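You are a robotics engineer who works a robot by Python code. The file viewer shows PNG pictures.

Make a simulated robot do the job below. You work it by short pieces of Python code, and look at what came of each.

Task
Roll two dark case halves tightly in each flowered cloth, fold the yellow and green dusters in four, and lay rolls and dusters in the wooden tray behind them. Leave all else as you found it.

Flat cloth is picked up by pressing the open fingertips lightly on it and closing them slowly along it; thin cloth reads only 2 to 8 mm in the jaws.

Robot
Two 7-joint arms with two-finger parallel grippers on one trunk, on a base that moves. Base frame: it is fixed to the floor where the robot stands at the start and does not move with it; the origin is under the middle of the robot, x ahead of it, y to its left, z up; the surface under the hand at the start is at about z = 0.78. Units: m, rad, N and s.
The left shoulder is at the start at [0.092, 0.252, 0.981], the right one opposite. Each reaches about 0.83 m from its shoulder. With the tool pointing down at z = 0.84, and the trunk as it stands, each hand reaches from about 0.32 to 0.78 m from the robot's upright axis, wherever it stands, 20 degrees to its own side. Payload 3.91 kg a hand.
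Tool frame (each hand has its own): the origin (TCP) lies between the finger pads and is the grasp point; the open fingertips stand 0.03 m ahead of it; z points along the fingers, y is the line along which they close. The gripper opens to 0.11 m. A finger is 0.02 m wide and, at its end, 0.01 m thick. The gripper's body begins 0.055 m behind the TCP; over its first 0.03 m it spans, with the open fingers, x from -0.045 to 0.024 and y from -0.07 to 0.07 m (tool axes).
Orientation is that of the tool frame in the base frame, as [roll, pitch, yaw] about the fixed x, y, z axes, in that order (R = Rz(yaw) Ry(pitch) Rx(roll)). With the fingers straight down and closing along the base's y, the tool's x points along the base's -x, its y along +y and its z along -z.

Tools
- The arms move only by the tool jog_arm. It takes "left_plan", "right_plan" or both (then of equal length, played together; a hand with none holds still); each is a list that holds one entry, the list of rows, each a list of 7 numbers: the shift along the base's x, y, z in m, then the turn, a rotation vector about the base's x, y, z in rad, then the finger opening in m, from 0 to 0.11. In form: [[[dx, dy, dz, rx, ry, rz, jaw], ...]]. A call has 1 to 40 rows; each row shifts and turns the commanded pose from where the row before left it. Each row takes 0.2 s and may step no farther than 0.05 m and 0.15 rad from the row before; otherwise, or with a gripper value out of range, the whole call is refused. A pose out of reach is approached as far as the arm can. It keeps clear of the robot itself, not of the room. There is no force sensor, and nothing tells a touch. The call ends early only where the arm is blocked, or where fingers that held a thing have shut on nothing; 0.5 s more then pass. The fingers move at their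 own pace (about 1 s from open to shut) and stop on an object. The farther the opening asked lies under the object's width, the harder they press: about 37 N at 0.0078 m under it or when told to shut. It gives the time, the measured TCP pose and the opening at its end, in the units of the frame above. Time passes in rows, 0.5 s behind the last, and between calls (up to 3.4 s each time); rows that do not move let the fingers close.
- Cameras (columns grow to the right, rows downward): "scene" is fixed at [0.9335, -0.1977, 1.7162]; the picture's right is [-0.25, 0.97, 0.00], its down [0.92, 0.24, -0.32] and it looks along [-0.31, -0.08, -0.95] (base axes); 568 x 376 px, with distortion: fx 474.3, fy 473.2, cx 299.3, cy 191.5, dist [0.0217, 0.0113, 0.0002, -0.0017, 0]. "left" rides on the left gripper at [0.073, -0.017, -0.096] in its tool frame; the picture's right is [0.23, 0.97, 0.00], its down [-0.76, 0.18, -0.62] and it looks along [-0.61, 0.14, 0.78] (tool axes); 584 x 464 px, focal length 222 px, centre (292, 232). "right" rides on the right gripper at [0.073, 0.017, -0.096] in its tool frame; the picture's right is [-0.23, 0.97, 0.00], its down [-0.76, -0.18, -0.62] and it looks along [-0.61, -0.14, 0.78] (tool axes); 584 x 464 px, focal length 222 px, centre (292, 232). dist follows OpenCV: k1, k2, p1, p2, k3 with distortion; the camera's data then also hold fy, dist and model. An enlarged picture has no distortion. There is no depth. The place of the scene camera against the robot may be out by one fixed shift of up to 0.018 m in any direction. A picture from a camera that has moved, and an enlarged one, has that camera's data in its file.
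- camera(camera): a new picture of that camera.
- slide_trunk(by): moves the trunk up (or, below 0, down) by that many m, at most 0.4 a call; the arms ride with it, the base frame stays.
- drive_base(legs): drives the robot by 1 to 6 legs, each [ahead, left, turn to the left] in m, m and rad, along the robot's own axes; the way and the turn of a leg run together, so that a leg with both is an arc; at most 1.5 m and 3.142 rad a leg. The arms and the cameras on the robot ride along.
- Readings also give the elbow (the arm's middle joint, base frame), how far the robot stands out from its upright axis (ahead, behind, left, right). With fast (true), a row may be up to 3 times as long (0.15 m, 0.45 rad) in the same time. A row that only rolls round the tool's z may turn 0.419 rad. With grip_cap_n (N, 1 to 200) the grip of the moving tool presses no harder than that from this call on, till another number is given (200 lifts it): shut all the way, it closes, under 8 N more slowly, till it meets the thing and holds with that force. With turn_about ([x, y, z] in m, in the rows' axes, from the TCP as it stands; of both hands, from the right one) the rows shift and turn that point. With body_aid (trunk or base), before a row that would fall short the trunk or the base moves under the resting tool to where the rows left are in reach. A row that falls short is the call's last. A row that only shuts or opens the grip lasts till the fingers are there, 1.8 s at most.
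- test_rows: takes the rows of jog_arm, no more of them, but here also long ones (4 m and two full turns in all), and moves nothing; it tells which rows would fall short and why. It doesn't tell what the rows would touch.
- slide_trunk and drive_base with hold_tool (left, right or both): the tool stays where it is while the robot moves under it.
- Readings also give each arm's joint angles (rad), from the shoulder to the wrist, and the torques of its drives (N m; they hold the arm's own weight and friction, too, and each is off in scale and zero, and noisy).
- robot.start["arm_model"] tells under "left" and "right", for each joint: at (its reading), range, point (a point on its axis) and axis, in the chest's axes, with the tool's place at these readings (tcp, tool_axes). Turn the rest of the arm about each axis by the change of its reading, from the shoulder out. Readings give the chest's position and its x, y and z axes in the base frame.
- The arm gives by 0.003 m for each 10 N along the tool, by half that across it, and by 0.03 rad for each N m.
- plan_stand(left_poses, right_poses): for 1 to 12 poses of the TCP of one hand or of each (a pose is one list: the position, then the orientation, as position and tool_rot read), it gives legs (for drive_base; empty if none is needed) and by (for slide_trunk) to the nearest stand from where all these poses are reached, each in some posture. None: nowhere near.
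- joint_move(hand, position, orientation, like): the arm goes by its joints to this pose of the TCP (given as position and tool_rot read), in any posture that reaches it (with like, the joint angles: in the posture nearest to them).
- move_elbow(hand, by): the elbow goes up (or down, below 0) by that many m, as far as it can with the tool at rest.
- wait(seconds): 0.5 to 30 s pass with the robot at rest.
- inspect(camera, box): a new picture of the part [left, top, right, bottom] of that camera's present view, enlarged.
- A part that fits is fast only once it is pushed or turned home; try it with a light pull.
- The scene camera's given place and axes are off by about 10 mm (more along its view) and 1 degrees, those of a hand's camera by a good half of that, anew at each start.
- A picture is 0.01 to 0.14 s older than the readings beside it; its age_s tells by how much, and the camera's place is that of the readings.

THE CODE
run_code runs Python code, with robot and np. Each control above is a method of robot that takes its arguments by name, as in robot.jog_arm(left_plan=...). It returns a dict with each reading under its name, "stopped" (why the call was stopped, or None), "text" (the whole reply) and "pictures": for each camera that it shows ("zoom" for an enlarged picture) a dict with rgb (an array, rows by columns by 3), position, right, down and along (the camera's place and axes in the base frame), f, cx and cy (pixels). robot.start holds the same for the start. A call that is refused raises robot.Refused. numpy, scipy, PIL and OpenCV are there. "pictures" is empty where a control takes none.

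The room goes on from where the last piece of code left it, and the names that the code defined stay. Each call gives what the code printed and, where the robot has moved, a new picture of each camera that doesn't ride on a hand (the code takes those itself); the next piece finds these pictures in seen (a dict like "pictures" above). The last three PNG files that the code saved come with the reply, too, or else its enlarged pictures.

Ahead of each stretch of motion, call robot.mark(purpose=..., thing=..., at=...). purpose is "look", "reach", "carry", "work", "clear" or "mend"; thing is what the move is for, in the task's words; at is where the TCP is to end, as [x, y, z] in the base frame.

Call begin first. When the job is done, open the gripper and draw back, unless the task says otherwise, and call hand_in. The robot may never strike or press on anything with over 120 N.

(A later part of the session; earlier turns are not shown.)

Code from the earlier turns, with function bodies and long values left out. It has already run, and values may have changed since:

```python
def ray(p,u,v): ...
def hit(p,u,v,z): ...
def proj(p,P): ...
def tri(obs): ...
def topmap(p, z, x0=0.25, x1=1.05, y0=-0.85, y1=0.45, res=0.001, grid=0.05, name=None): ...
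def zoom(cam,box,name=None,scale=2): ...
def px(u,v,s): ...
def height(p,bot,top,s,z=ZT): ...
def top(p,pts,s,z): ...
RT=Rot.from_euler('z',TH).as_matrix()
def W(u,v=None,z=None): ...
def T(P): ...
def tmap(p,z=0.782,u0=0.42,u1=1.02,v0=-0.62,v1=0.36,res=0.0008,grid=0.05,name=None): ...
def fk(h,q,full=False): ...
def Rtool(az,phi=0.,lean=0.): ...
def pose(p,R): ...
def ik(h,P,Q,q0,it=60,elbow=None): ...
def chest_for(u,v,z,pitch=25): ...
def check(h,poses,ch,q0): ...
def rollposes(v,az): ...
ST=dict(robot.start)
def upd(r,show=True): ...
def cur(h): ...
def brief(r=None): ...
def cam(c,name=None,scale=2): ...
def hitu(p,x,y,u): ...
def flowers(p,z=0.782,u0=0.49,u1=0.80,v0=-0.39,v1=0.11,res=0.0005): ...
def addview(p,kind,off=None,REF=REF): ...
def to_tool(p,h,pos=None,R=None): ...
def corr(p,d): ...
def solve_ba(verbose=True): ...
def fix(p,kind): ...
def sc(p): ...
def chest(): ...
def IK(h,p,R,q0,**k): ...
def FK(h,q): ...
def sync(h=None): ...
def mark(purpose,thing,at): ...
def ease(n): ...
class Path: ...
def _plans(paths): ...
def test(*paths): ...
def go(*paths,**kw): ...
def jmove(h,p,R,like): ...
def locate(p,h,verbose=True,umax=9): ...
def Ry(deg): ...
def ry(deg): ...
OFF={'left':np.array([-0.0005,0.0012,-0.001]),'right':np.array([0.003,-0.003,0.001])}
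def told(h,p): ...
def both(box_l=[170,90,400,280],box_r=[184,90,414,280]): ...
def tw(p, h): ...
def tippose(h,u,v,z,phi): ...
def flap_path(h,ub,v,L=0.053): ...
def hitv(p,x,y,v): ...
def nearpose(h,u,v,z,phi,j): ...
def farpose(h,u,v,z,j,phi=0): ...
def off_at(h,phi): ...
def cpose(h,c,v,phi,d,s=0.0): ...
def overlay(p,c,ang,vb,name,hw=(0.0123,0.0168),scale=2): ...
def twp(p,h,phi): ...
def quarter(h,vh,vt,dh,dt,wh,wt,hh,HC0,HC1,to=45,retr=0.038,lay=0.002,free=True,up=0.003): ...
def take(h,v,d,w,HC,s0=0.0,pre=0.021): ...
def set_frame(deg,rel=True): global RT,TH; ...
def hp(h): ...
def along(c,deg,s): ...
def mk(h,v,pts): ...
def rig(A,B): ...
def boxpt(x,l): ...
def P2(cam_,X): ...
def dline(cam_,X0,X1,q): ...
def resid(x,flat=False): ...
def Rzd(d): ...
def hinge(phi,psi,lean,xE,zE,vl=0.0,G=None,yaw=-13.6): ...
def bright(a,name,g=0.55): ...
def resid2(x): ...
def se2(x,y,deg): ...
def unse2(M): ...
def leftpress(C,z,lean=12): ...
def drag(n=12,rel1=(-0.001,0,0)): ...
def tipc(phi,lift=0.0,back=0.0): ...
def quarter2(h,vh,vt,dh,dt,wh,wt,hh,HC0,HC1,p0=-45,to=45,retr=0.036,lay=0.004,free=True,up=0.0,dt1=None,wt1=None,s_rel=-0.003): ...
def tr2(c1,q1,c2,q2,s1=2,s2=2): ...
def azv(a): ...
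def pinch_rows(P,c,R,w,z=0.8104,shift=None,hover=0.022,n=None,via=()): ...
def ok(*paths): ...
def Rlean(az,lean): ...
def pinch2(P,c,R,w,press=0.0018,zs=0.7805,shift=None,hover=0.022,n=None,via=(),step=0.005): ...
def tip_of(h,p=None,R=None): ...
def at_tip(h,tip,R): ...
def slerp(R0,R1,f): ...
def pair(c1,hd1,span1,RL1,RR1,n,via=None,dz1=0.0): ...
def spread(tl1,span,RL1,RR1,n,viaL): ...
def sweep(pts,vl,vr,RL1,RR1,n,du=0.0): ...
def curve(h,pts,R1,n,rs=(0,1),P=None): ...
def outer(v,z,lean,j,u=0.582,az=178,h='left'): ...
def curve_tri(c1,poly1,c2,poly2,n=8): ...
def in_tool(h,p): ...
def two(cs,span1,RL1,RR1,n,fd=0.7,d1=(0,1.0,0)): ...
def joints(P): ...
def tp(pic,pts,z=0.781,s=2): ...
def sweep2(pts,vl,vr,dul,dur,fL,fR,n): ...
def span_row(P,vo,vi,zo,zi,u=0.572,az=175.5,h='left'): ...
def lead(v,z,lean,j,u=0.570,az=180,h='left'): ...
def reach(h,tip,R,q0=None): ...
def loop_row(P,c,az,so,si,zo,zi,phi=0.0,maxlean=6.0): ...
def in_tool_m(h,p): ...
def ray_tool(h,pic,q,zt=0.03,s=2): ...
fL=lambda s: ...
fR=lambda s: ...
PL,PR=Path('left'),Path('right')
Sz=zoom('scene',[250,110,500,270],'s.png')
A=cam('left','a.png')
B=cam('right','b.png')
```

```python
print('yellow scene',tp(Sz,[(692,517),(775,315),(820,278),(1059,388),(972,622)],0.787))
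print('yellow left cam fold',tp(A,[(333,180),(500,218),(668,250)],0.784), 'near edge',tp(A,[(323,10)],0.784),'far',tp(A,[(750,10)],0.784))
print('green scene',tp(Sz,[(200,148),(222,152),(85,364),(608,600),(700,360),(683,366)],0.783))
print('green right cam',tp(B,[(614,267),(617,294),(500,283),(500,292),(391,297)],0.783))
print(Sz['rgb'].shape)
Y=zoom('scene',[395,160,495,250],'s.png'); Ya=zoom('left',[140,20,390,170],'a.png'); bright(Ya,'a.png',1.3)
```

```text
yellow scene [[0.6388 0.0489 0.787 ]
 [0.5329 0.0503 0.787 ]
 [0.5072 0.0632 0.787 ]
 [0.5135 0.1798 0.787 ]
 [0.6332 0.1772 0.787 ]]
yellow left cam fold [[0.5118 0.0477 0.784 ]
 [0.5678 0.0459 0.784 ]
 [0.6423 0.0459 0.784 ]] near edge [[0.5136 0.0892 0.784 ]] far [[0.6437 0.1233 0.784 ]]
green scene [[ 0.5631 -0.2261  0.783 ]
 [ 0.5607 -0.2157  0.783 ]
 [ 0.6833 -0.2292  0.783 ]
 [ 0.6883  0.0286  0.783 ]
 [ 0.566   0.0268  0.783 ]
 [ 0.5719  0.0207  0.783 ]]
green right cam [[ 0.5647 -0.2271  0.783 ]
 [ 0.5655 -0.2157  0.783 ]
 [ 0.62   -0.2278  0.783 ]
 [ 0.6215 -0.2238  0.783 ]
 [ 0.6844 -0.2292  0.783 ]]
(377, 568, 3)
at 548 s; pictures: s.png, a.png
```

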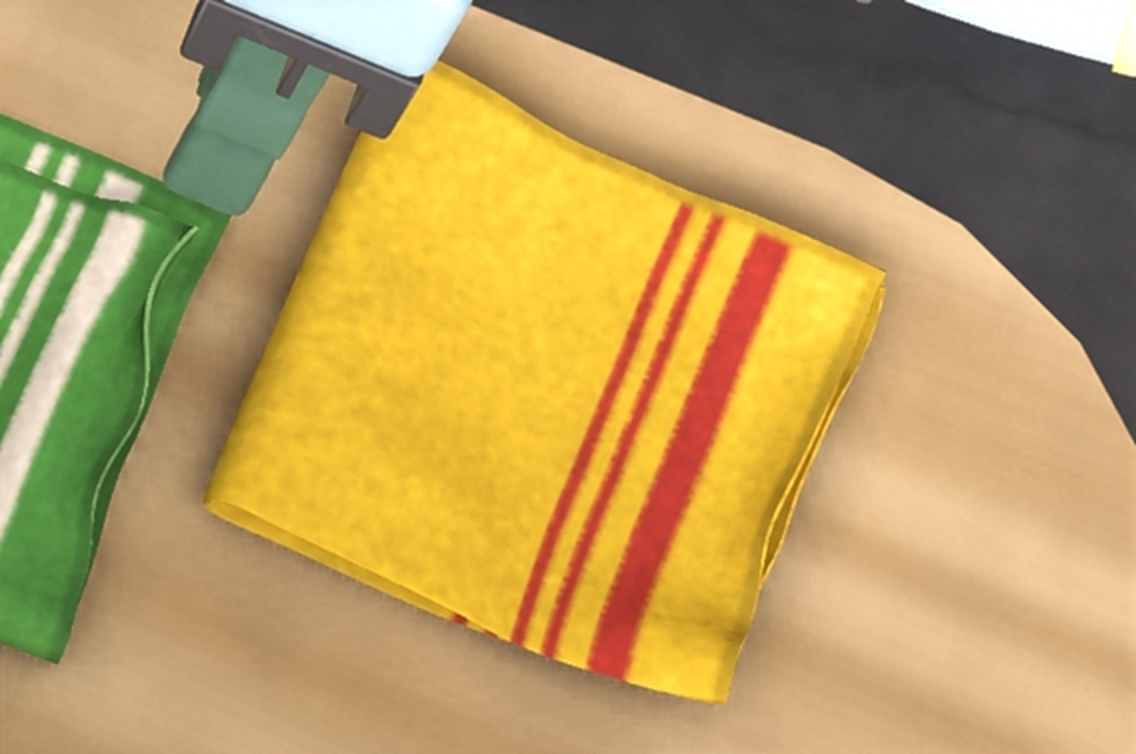

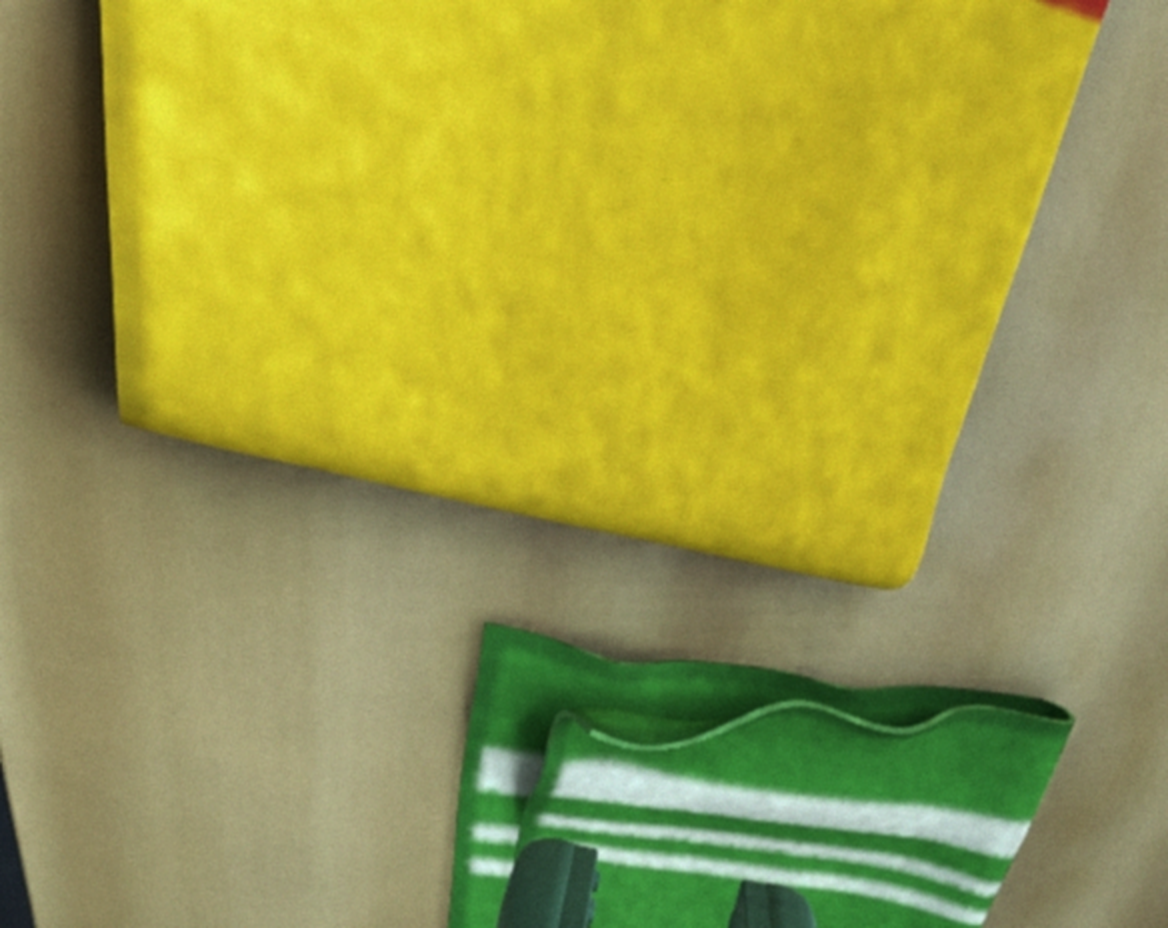

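```python
def plow(vo,vi,zi,lean,u,phi,az=180,h='left'):
    """vo,vi: outer(-v)/inner(+v) pad faces at the tips; zi: height of inner pad's tip centre"""
    a=np.radians(lean); w=(vi-vo)/np.cos(a); R=Rzd(az-180)@Rtool(180,phi,-lean)
    return (*at_tip(h,(u,(vo+vi)/2,zi-w/2*np.sin(a)),R),float(w))
p,R,w=plow(0.039,0.108,0.806,4.0,0.578,-6)
P=Path('left'); P.to(p,R,j=w,n=14,via=[told('left',(0.578,0.06,0.875))])
mark('reach','yellow duster',p)
print(joints(P)[-1]); print([np.round(tip_of('left',a[0],a[1]),3) for a in P.pts[::3]])
if ok(P): go(P)
Sz=zoom('scene',[360,140,520,260],'s.png'); A=cam('left','a.png')
```

```text
(array([ 1.47,  0.9 , -1.63,  2.3 ,  0.94, -1.51,  1.46]), 0.0, 0.21)
[array([0.587, 0.016, 0.856]), array([0.586, 0.033, 0.851]), array([0.584, 0.052, 0.839]), array([0.581, 0.066, 0.822]), array([0.578, 0.073, 0.807])]
  dev left [-0.0011 -0.0007  0.0007] 0.006
t 551.1 stopped None
  left [0.576  0.0695 0.8347] z [ 0.1   0.07 -0.99] x [-0.99  0.   -0.1 ] jaw 0.0687 q [ 1.66  0.88 -1.84  2.31  0.98 -1.41  1.53]
  right [ 0.5523 -0.208   0.8847] z [ 0.29  0.   -0.96] x [ 0. -1. -0.] jaw 0.0179 q [ 2.05  0.29 -2.09  2.36  1.01 -1.33  0.61]
at 551 s; pictures: scene, s.png, a.png
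```

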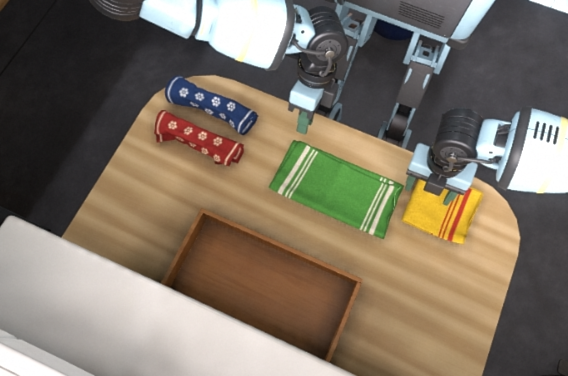

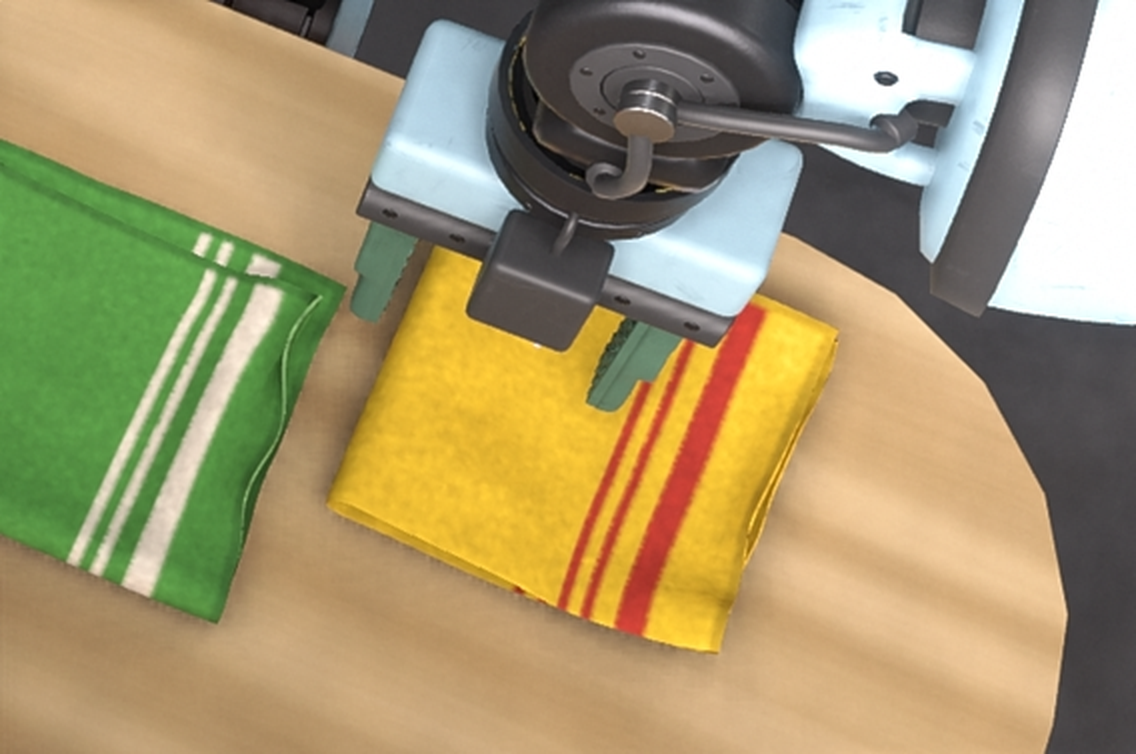

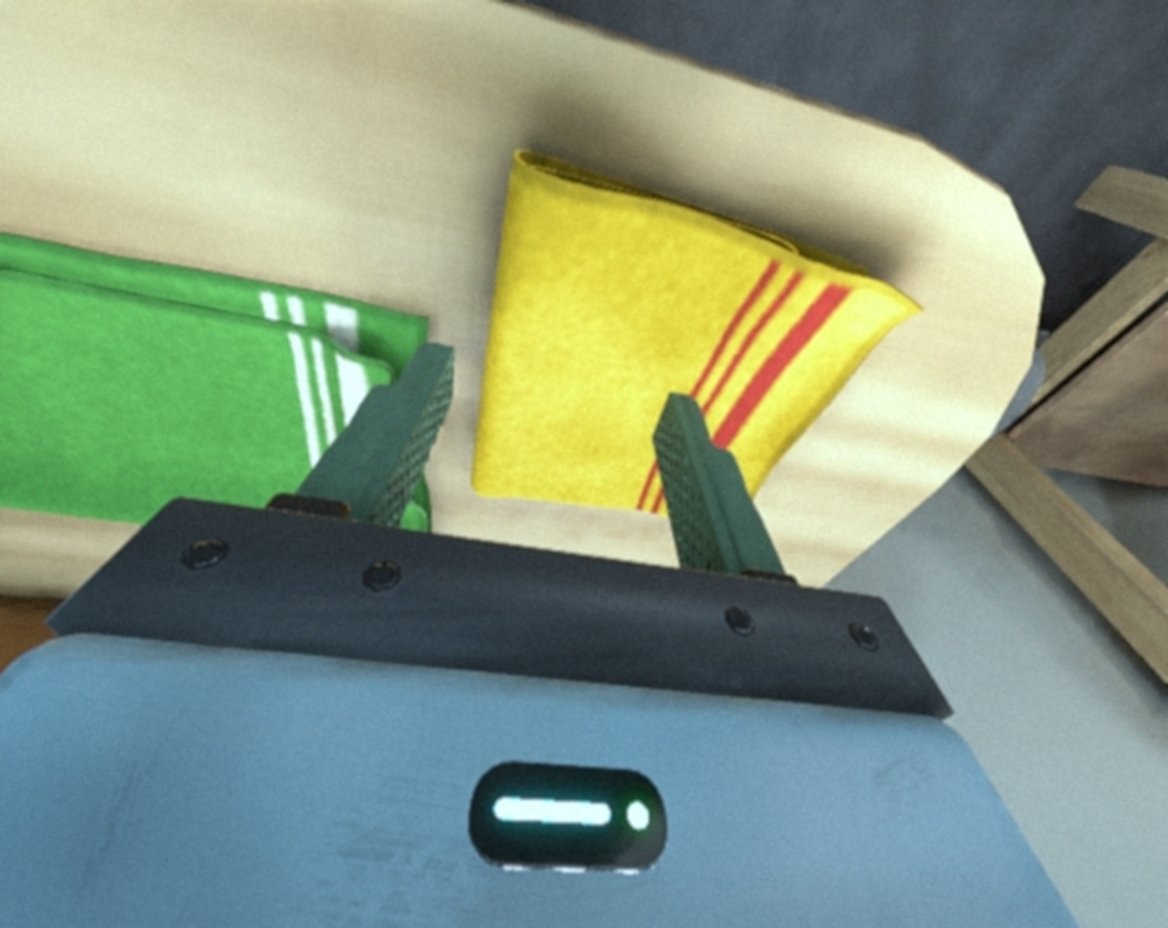

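```python
print('fold',tp(A,[(514,160),(492,320),(473,488)],0.785),'green',tp(A,[(428,317),(430,510)],0.783),'open',tp(A,[(918,308),(830,400),(760,490)],0.786))
print('outer pad tip',tp(A,[(453,347)],0.800),'inner',tp(A,[(669,393)],0.805))
Ya=zoom('left',[230,50,470,190],'a.png'); bright(Ya,'a.png',1.1)
```

```text
fold [[0.5218 0.0409 0.785 ]
 [0.567  0.0393 0.785 ]
 [0.6505 0.0381 0.785 ]] green [[0.5714 0.0188 0.783 ]
 [0.6725 0.0188 0.783 ]] open [[0.5328 0.1759 0.786 ]
 [0.5725 0.1701 0.786 ]
 [0.6263 0.1698 0.786 ]]
outer pad tip [[0.5702 0.0294 0.8   ]] inner [[0.5697 0.0982 0.805 ]]
at 551 s; pictures: a.png
```

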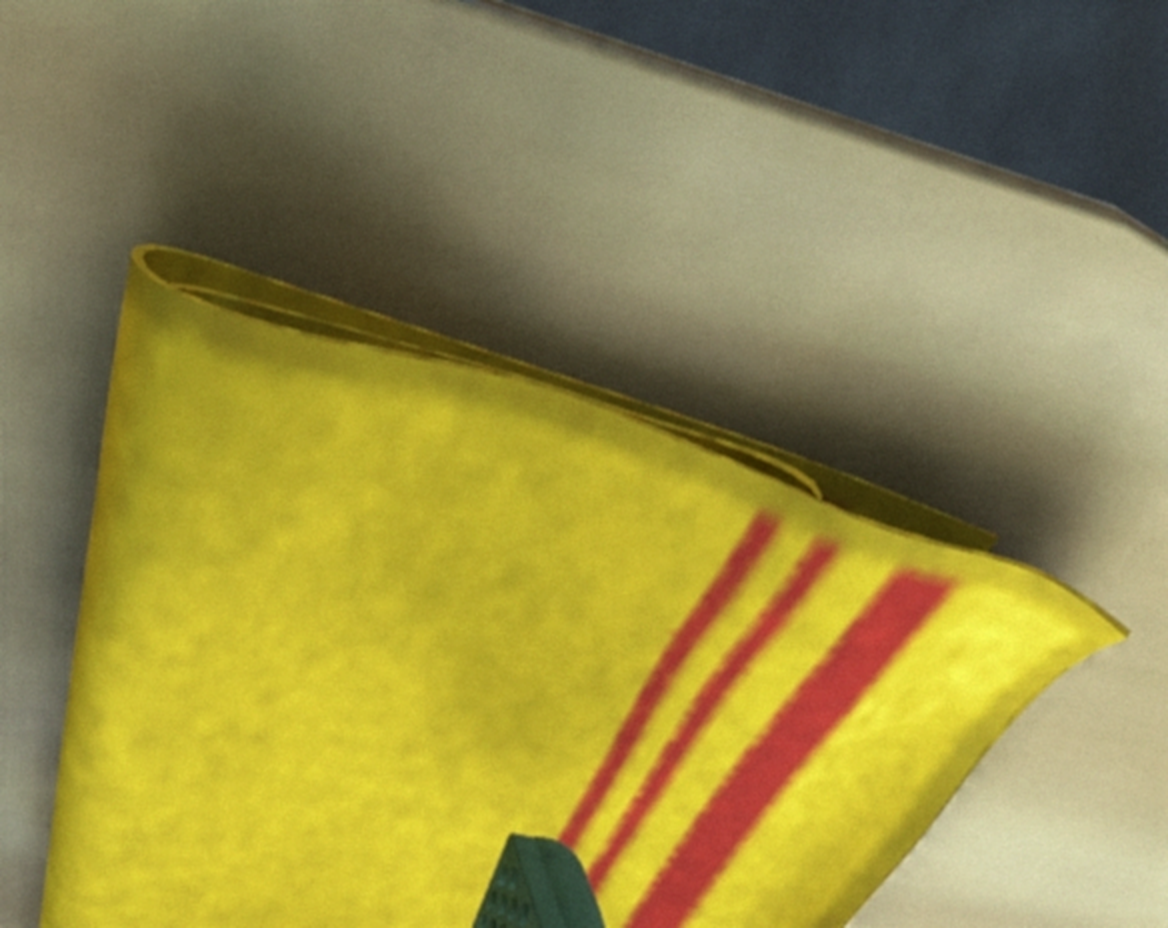

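```python
vi=0.111; zi=0.7865; zo=0.7822; uu=0.582
P=Path('left'); p,R,w=plow(0.043,vi,zi,3.6,uu,-6); P.to(p,R,j=w,n=4); P.hold(1)
for g in np.arange(0.063,0.0179,-0.005):
    ln=min(8.0,np.degrees(np.arctan2(zi-zo,g)))
    p,R,w=plow(vi-g,vi,zi,ln,uu,-6); P.add(p,R,j=w)
P.jaw(0.0); P.hold(1)
mark('reach','yellow duster',P.pts[-1][0])
if ok(P): go(P,grip_cap_n=40)
Sz=zoom('scene',[360,140,520,260],'s.png'); A=cam('left','a.png'); Ya=zoom('left',[200,80,420,260],'b.png'); bright(Ya,'b.png',1.0)
```

```text
dev left [-0.001  -0.0009  0.0016] 0.004
t 555.1 stopped None
  left [0.5801 0.0958 0.817 ] z [ 0.1   0.14 -0.98] x [-0.99  0.   -0.1 ] jaw 0.0074 q [ 1.65  0.91 -1.88  2.26  0.94 -1.42  1.5 ]
  right [ 0.5523 -0.2081  0.8846] z [ 0.29  0.   -0.96] x [ 0. -1. -0.] jaw 0.0179 q [ 2.04  0.29 -2.09  2.36  1.01 -1.33  0.61]
at 555 s; pictures: scene, s.png, a.png, b.png
```

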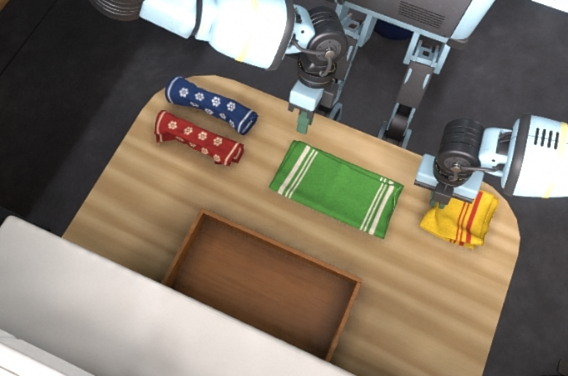

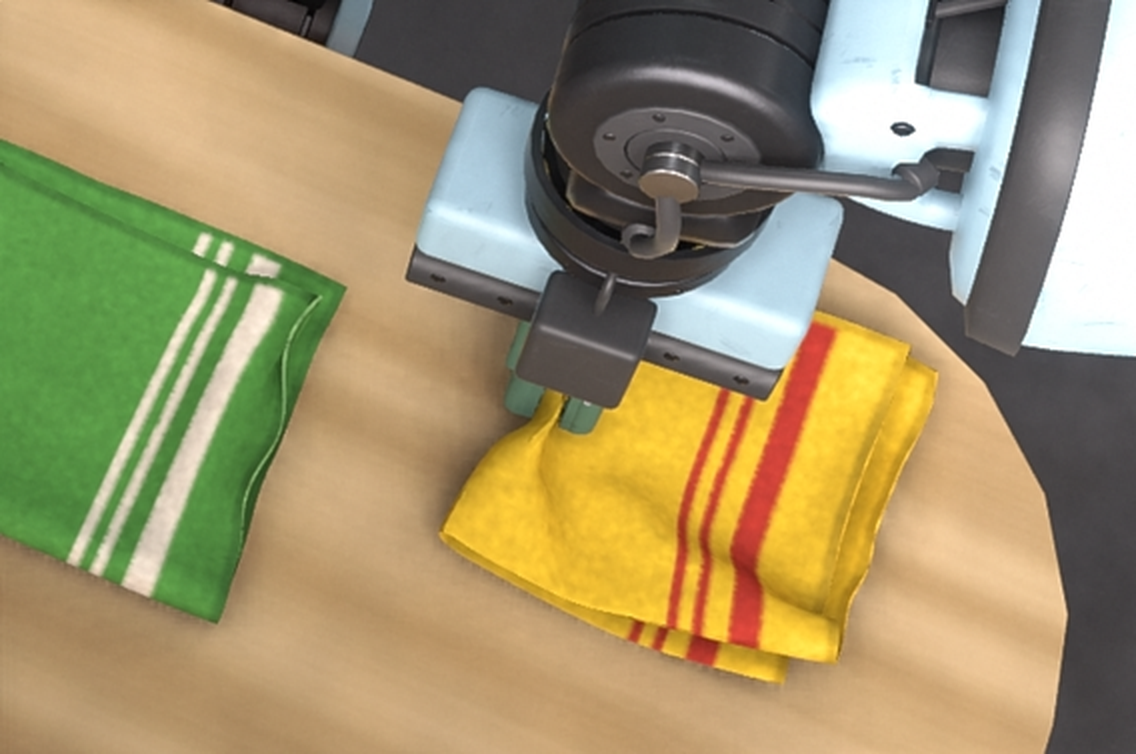

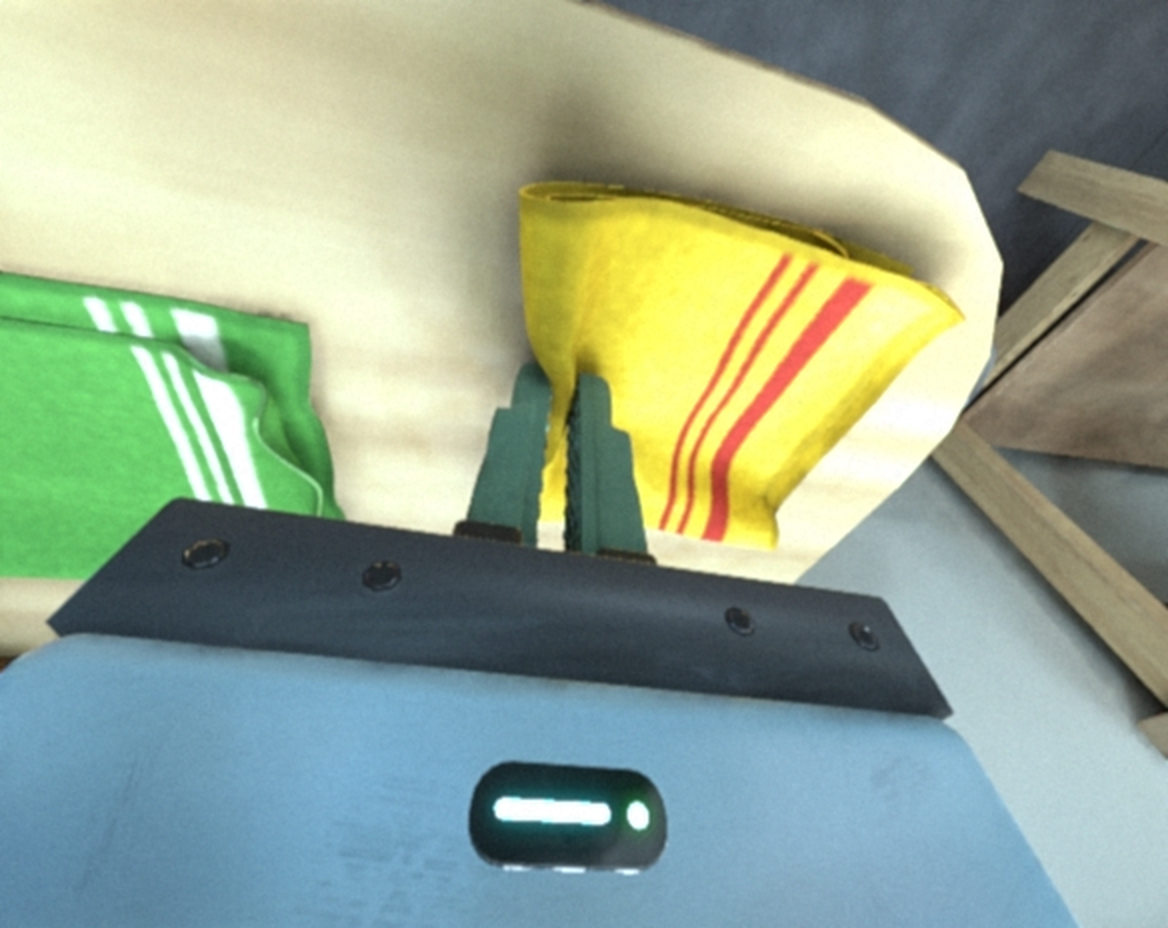

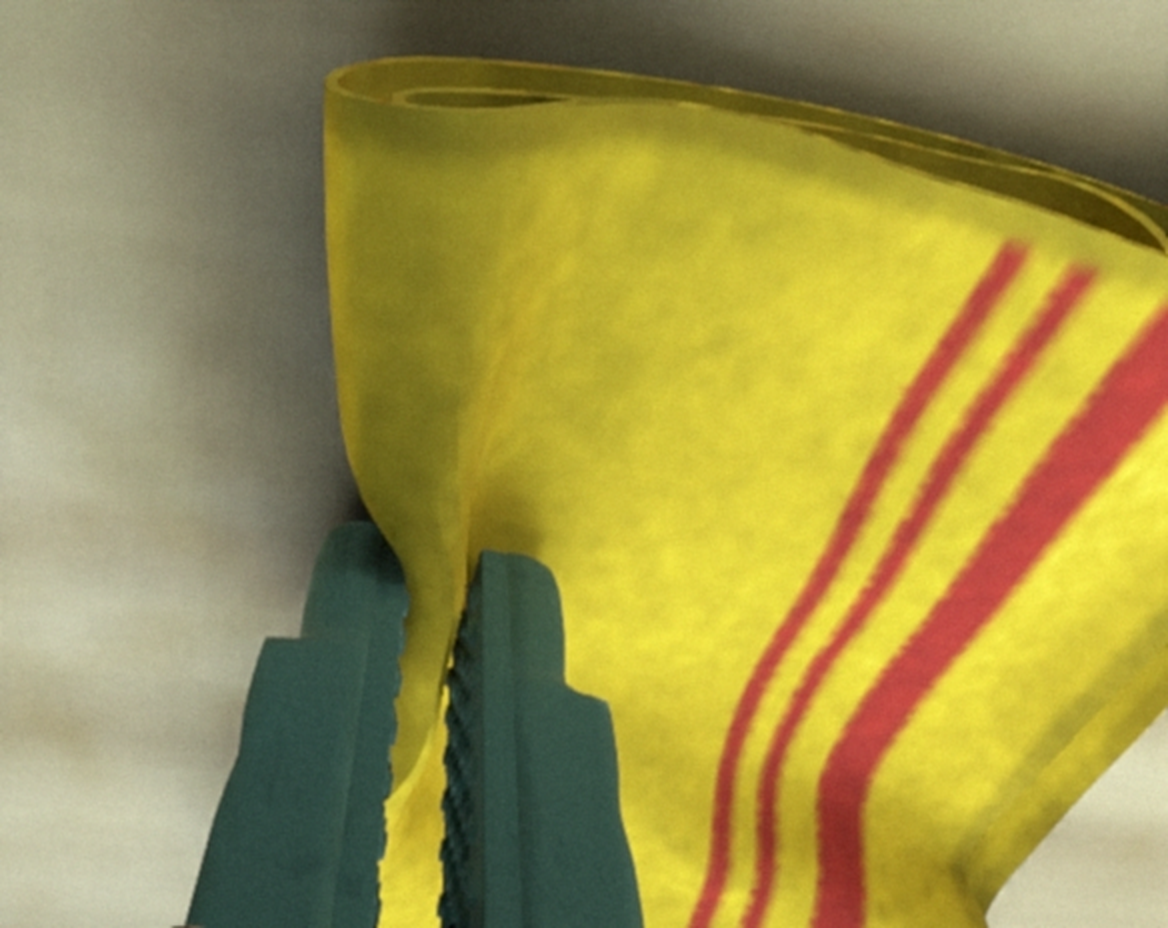

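```python
P=Path('left')
for vo_,vi_,z_,ln in ((0.095,0.112,0.7866,7),(0.088,0.118,0.7868,5),(0.081,0.124,0.787,3),(0.074,0.127,0.791,1)):
    p,R,w=plow(vo_,vi_,z_,ln,0.582,-6); P.add(p,R,j=w)
p,R,w=plow(0.078,0.138,0.803,0,0.585,-4); P.add(p,R,j=w)
p,R,w=plow(0.100,0.170,0.818,0,0.595,-2); P.to(p,R,j=w,n=3)
mark('mend','yellow duster',P.pts[-1][0])
if ok(P): go(P)
Sz=zoom('scene',[380,150,540,270],'s.png'); A=cam('left','a.png')
```

```text
dev left [-0.0013 -0.0007  0.0011] 0.004
t 557.3 stopped None
  left [0.595  0.1331 0.8497] z [ 0.04 -0.   -1.  ] x [-1.    0.   -0.04] jaw 0.0704 q [ 1.72  1.11 -1.81  2.25  1.16 -1.28  1.22]
  right [ 0.5523 -0.2081  0.8847] z [ 0.29  0.   -0.96] x [ 0. -1. -0.] jaw 0.0179 q [ 2.04  0.29 -2.09  2.36  1.01 -1.33  0.61]
at 557 s; pictures: scene, s.png, a.png
```

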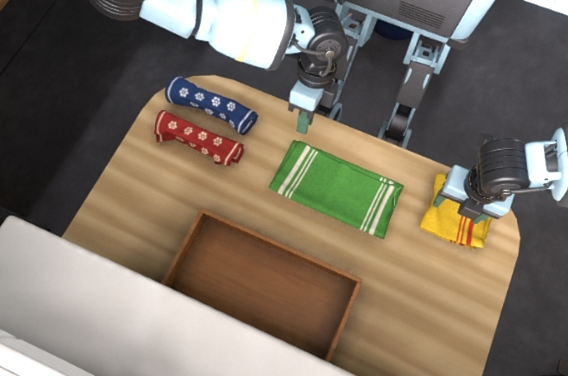

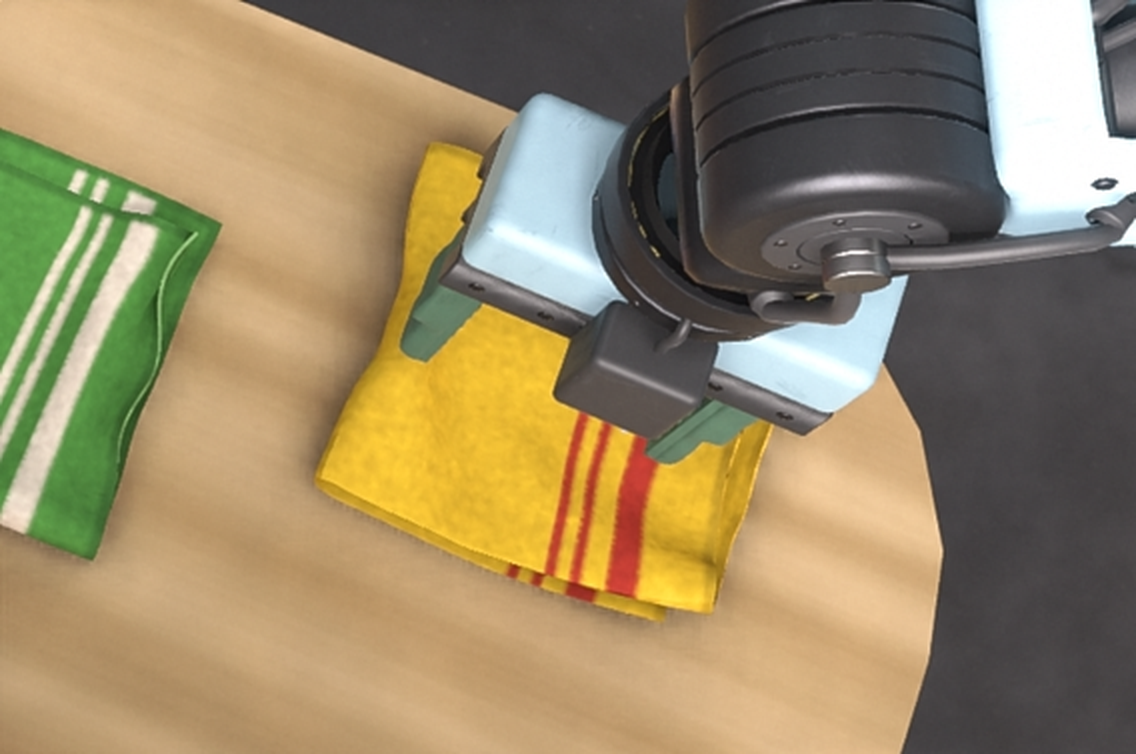

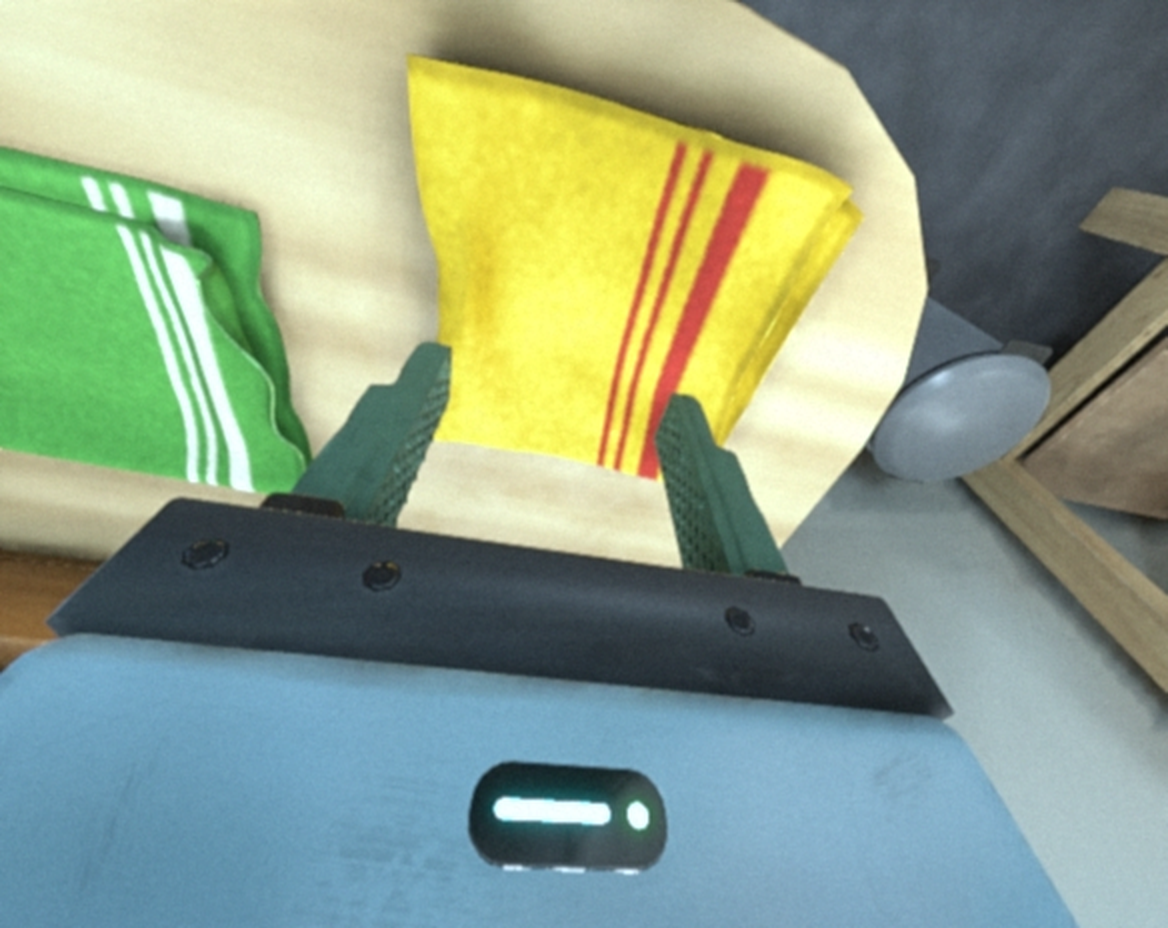

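```python
b=np.array([-0.002,0.0095,0])
print('yellow',tp(A,[(408,55),(600,98),(720,135),(851,190),(862,212),(438,280),(440,440),(655,480),(725,445)],0.788)+b)
print('table edge',tp(A,[(738,2),(848,70),(914,175),(927,285)],0.7795)+b)
print('scene',tp(Sz,[(430,145),(316,482),(712,612),(663,620),(770,430)],0.787))
print('scene edge',tp(Sz,[(242,2),(510,104),(920,430),(943,550)],0.7795))
r=robot.camera(camera='scene'); print({k:v for k,v in ST.items() if 'stand' in k or 'chest' in k or 'out' in k or 'elbow' in k})
for pitch in (-90,-80,-70):
  for yaw in (0,-15,-30):
    R=Rzd(yaw)@Rtool(90,pitch)
    tipx=(0.483,0.14,0.783)
    p,R=at_tip('left',tipx,R)
    P=Path('left'); P.to(*at_tip('left',(0.45,0.15,0.85),slerp(P.R,R,0.7)),n=20); P.to(p,R,n=10)
    print(pitch,yaw,joints(P)[-1],ok(P))
```

```text
yellow [[0.5217 0.0793 0.788 ]
 [0.5188 0.1296 0.788 ]
 [0.519  0.1643 0.788 ]
 [0.5224 0.208  0.788 ]
 [0.5268 0.2148 0.788 ]
 [0.5775 0.0877 0.788 ]
 [0.6475 0.0896 0.788 ]
 [0.6481 0.1895 0.788 ]
 [0.6209 0.2127 0.788 ]]
table edge [[0.4926 0.1594 0.7795]
 [0.4979 0.1946 0.7795]
 [0.5148 0.229  0.7795]
 [0.5425 0.2566 0.7795]]
scene [[0.511  0.0808 0.787 ]
 [0.6363 0.0851 0.787 ]
 [0.6249 0.214  0.787 ]
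 [0.6338 0.2006 0.787 ]
 [0.5596 0.2133 0.787 ]]
scene edge [[0.484  0.0059 0.7795]
 [0.4821 0.1016 0.7795]
 [0.5363 0.26   0.7795]
 [0.5722 0.2779 0.7795]]
{'left_elbow': [0.5179, 0.3138, 1.1329], 'right_elbow': [0.5271, -0.5599, 1.1951], 'stands out': [0.44, 0.28, 0.61, 0.4], 'chest position': [0.2429, -0.1832, 1.1887], 'chest axes': [[0.9129, -0.1598, -0.3756], [0.1724, 0.985, 0.0], [0.37, -0.0648, 0.9268]], "left joints allow a turn about the tool's z of": [4.363, -1.745], "right joints allow a turn about the tool's z of": [2.967, -2.793], 'left hand out of reach, approached as far as the arm can': 'row 4 (row 4: the arm is stretched; short by 0.007 m and 0.0 rad)'}
left hand would fall short: row 7, 8, 9, 10, 11, 12, 13, 14, 15, 16, 17, 18, 19, 20 (row 7: joint 4 at its end (1 is at the shoulder); short by 0.009 m and 0.07 rad; another posture of the arm reaches the last pose; with body_aid the robot looks for a place from which the rows are in reach)
-90 0 (array([-0.18,  0.91, -0.93,  1.99, -1.81, -1.29,  0.63]), 0.0, 0.52) False
left hand would fall short: row 7, 8, 9, 10, 11, 12, 13, 14, 15, 16, 17, 18, 19, 20 (row 7: joint 4 at its end (1 is at the shoulder); short by 0.01 m and 0.087 rad; another posture of the arm reaches the last pose; with body_aid the robot looks for a place from which the rows are in reach)
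-90 -15 (array([-0.02,  1.1 , -1.12,  1.96, -1.9 , -1.24,  0.8 ]), 0.0, 0.55) False
left hand would fall short: row 6, 7, 8, 9, 10, 11, 12, 13, 14, 15, 16, 17, 18, 19, 20 (row 6: joint 4 at its end (1 is at the shoulder); short by 0.005 m and 0.035 rad; another posture of the arm reaches the last pose; with body_aid the robot looks for a place from which the rows are in reach)
-90 -30 (array([ 0.17,  1.22, -1.3 ,  1.9 , -2.05, -1.18,  1.01]), 0.0, 0.61) False
left hand would fall short: row 7, 8, 9, 10, 11, 12, 13, 14, 15, 16, 17, 18, 19, 20 (row 7: joint 4 at its end (1 is at the shoulder); short by 0.007 m and 0.052 rad; another posture of the arm reaches the last pose; with body_aid the robot looks for a place from which the rows are in reach)
-80 0 (array([-0.21,  0.99, -0.92,  2.14, -1.61, -1.21,  0.5 ]), 0.0, 0.37) False
left hand would fall short: row 7, 8, 9, 10, 11, 12, 13, 14, 15, 16, 17, 18, 19, 20 (row 7: joint 4 at its end (1 is at the shoulder); short by 0.011 m and 0.087 rad; another posture of the arm reaches the last pose; with body_aid the robot looks for a place from which the rows are in reach)
-80 -15 (array([-0.06,  1.18, -1.09,  2.11, -1.71, -1.13,  0.68]), 0.0, 0.41) False
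left hand would fall short: row 7, 8, 9, 10, 11, 12, 13, 14, 15, 16, 17, 18, 19, 20 (row 7: joint 4 at its end (1 is at the shoulder); short by 0.01 m and 0.087 rad; another posture of the arm reaches the last pose; with body_aid the robot looks for a place from which the rows are in reach)
-80 -30 (array([ 0.1 ,  1.31, -1.22,  2.05, -1.9 , -1.01,  0.9 ]), 0.0, 0.46) False
left hand would fall short: row 7, 8, 9, 10, 11, 12, 13, 14, 15, 16, 17, 18, 19, 20 (row 7: joint 4 at its end (1 is at the shoulder); short by 0.005 m and 0.035 rad; another posture of the arm reaches the last pose; with body_aid the robot looks for a place from which the rows are in reach)
-70 0 (array([-0.21,  1.06, -0.93,  2.28, -1.37, -1.17,  0.36]), 0.0, 0.24) False
left hand would fall short: row 7, 8, 9, 10, 11, 12, 13, 14, 15, 16, 17, 18, 19, 20 (row 7: joint 4 at its end (1 is at the shoulder); short by 0.008 m and 0.07 rad; another posture of the arm reaches the last pose; with body_aid the robot looks for a place from which the rows are in reach)
-70 -15 (array([-0.07,  1.26, -1.08,  2.25, -1.48, -1.04,  0.53]), 0.0, 0.27) False
left hand would fall short: row 7, 8, 9, 10, 11, 12, 13, 14, 15, 16, 17, 18, 19, 20 (row 7: joint 4 at its end (1 is at the shoulder); short by 0.011 m and 0.087 rad; another posture of the arm reaches the last pose; with body_aid the robot looks for a place from which the rows are in reach)
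-70 -30 (array([ 0.03,  1.4 , -1.13,  2.19, -1.69, -0.86,  0.75]), 0.0, 0.33) False
at 557 s; pictures: scene
```

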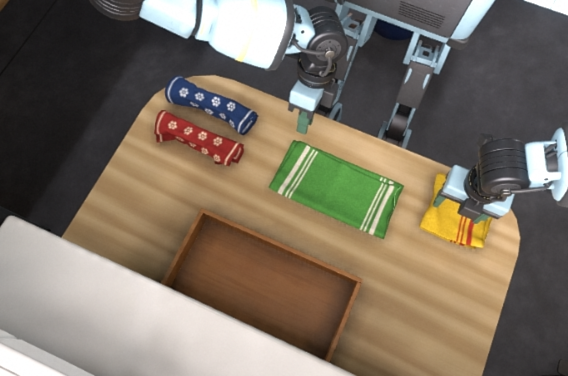

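```python
def hand_pts(h,j):
    s=-1 if h=='left' else 1; out=[]
    for sy in (-1,1):
        for x in (-0.01,0.01):
            for z,t in ((0.03,0.008),(0.02,0.010),(0.01,0.016),(0,0.017),(-0.012,0.018),(-0.025,0.019),(-0.04,0.02),(-0.055,0.022)):
                out.append((x,sy*(j/2+t),z)); out.append((x,sy*j/2,z))
    nf=len(out)
    for x in (-0.045,-0.01,0.024):
        for y in np.linspace(-0.07,0.07,9):
            for z in (-0.055,-0.085,-0.11): out.append((x,y,z))
    for d in np.array(np.meshgrid([-1,1],[-1,1],[-1,1])).reshape(3,-1).T:
        out.append(np.array([0.075,s*0.017,-0.10])+d*0.022); out.append(np.array([-0.055,0,-0.105])+d*0.02)
    for a in np.linspace(0,2*np.pi,12,endpoint=False):
        for z in (-0.15,-0.19,-0.23): out.append((0.065*np.cos(a),0.065*np.sin(a),z))
    return np.array(out,float),nf
BOX={'table':((0.490,-0.56,0.70),(0.985,0.28,0.7795)),'sill':((0.95,-1,1.05),(1.2,1,1.09)),
     'near':((0.790,-0.32,0.78),(0.798,0.018,0.833)),'far':((0.96,-0.32,0.78),(0.968,0.018,0.833)),
     'lwall':((0.790,0.009,0.78),(0.968,0.018,0.833)),'rwall':((0.790,-0.32,0.78),(0.968,-0.312,0.833))}
SH={'left':np.array([0.33,0.113,1.18]),'right':np.array([0.33,-0.39,1.18])}
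def clear(P,show=True):
    res={}
    for k,pt in enumerate(P.pts):
        X,nf=hand_pts(P.h,pt[2]); Rt=RT.T@pt[1]; X=X@Rt.T+pt[0]+OFF[P.h]
        for nm,(lo,hi) in BOX.items():
            d=np.linalg.norm(np.maximum(0,np.maximum(np.array(lo)-X,X-np.array(hi))),axis=1)
            for part,dd in (('f',d[:nf].min()),('b',d[nf:].min())):
                key=nm+'/'+part
                if key not in res or dd<res[key][0]: res[key]=(round(float(dd),4),k)
    wd=[np.linalg.norm(pt[0]-(RT.T@pt[1])[:,2]*0.19-SH[P.h]) for pt in P.pts]
    if show: print({k:v for k,v in res.items() if v[0]<0.05},'wrist-shoulder',round(min(wd),3),round(max(wd),3))
    return res
R0=Rtool(180,0)
P=Path('left'); P.to(*at_tip('left',(0.668,0.145,0.7815),R0),j=0.07,n=8,via=[told('left',(0.655,0.143,0.838))])
print([np.round(tip_of('left',a[0],a[1]),3) for a in P.pts])
```

```text
[array([0.602, 0.136, 0.817]), array([0.611, 0.137, 0.815]), array([0.623, 0.139, 0.812]), array([0.636, 0.14 , 0.807]), array([0.648, 0.142, 0.802]), array([0.658, 0.143, 0.795]), array([0.664, 0.144, 0.787]), array([0.668, 0.145, 0.782])]
at 557 s; pictures: none, as the robot has not moved
```

```python
P=Path('left')
for t,ph in (((0.612,0.137,0.819),-2),((0.640,0.141,0.817),-1),((0.662,0.144,0.808),0),((0.671,0.145,0.794),0),((0.670,0.145,0.7835),0),((0.665,0.145,0.7812),0)):
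    P.add(*at_tip('left',t,Rtool(180,ph)),j=0.07)
for u_ in (0.657,0.648,0.638,0.627,0.616,0.607,0.601,0.599): P.add(*at_tip('left',(u_,0.145,0.7812),R0),j=0.07)
mark('work','yellow duster',P.pts[-1][0]); clear(P)
if ok(P): go(P)
Sz=zoom('scene',[380,130,540,250],'s.png'); A=cam('left','a.png')
```

```text
{'table/f': (0.0017, 5)} wrist-shoulder 0.311 0.386
  dev left [-0.0013 -0.0006  0.0007] 0.001
t 560.5 stopped None
  left [0.5999 0.1432 0.8125] z [ 0.  0. -1.] x [-1.  0.  0.] jaw 0.0704 q [ 1.67  1.08 -1.85  2.14  1.15 -1.21  1.16]
  right [ 0.5523 -0.208   0.8847] z [ 0.29  0.   -0.96] x [ 0. -1. -0.] jaw 0.0179 q [ 2.04  0.29 -2.09  2.36  1.01 -1.33  0.61]
at 561 s; pictures: scene, s.png, a.png
```

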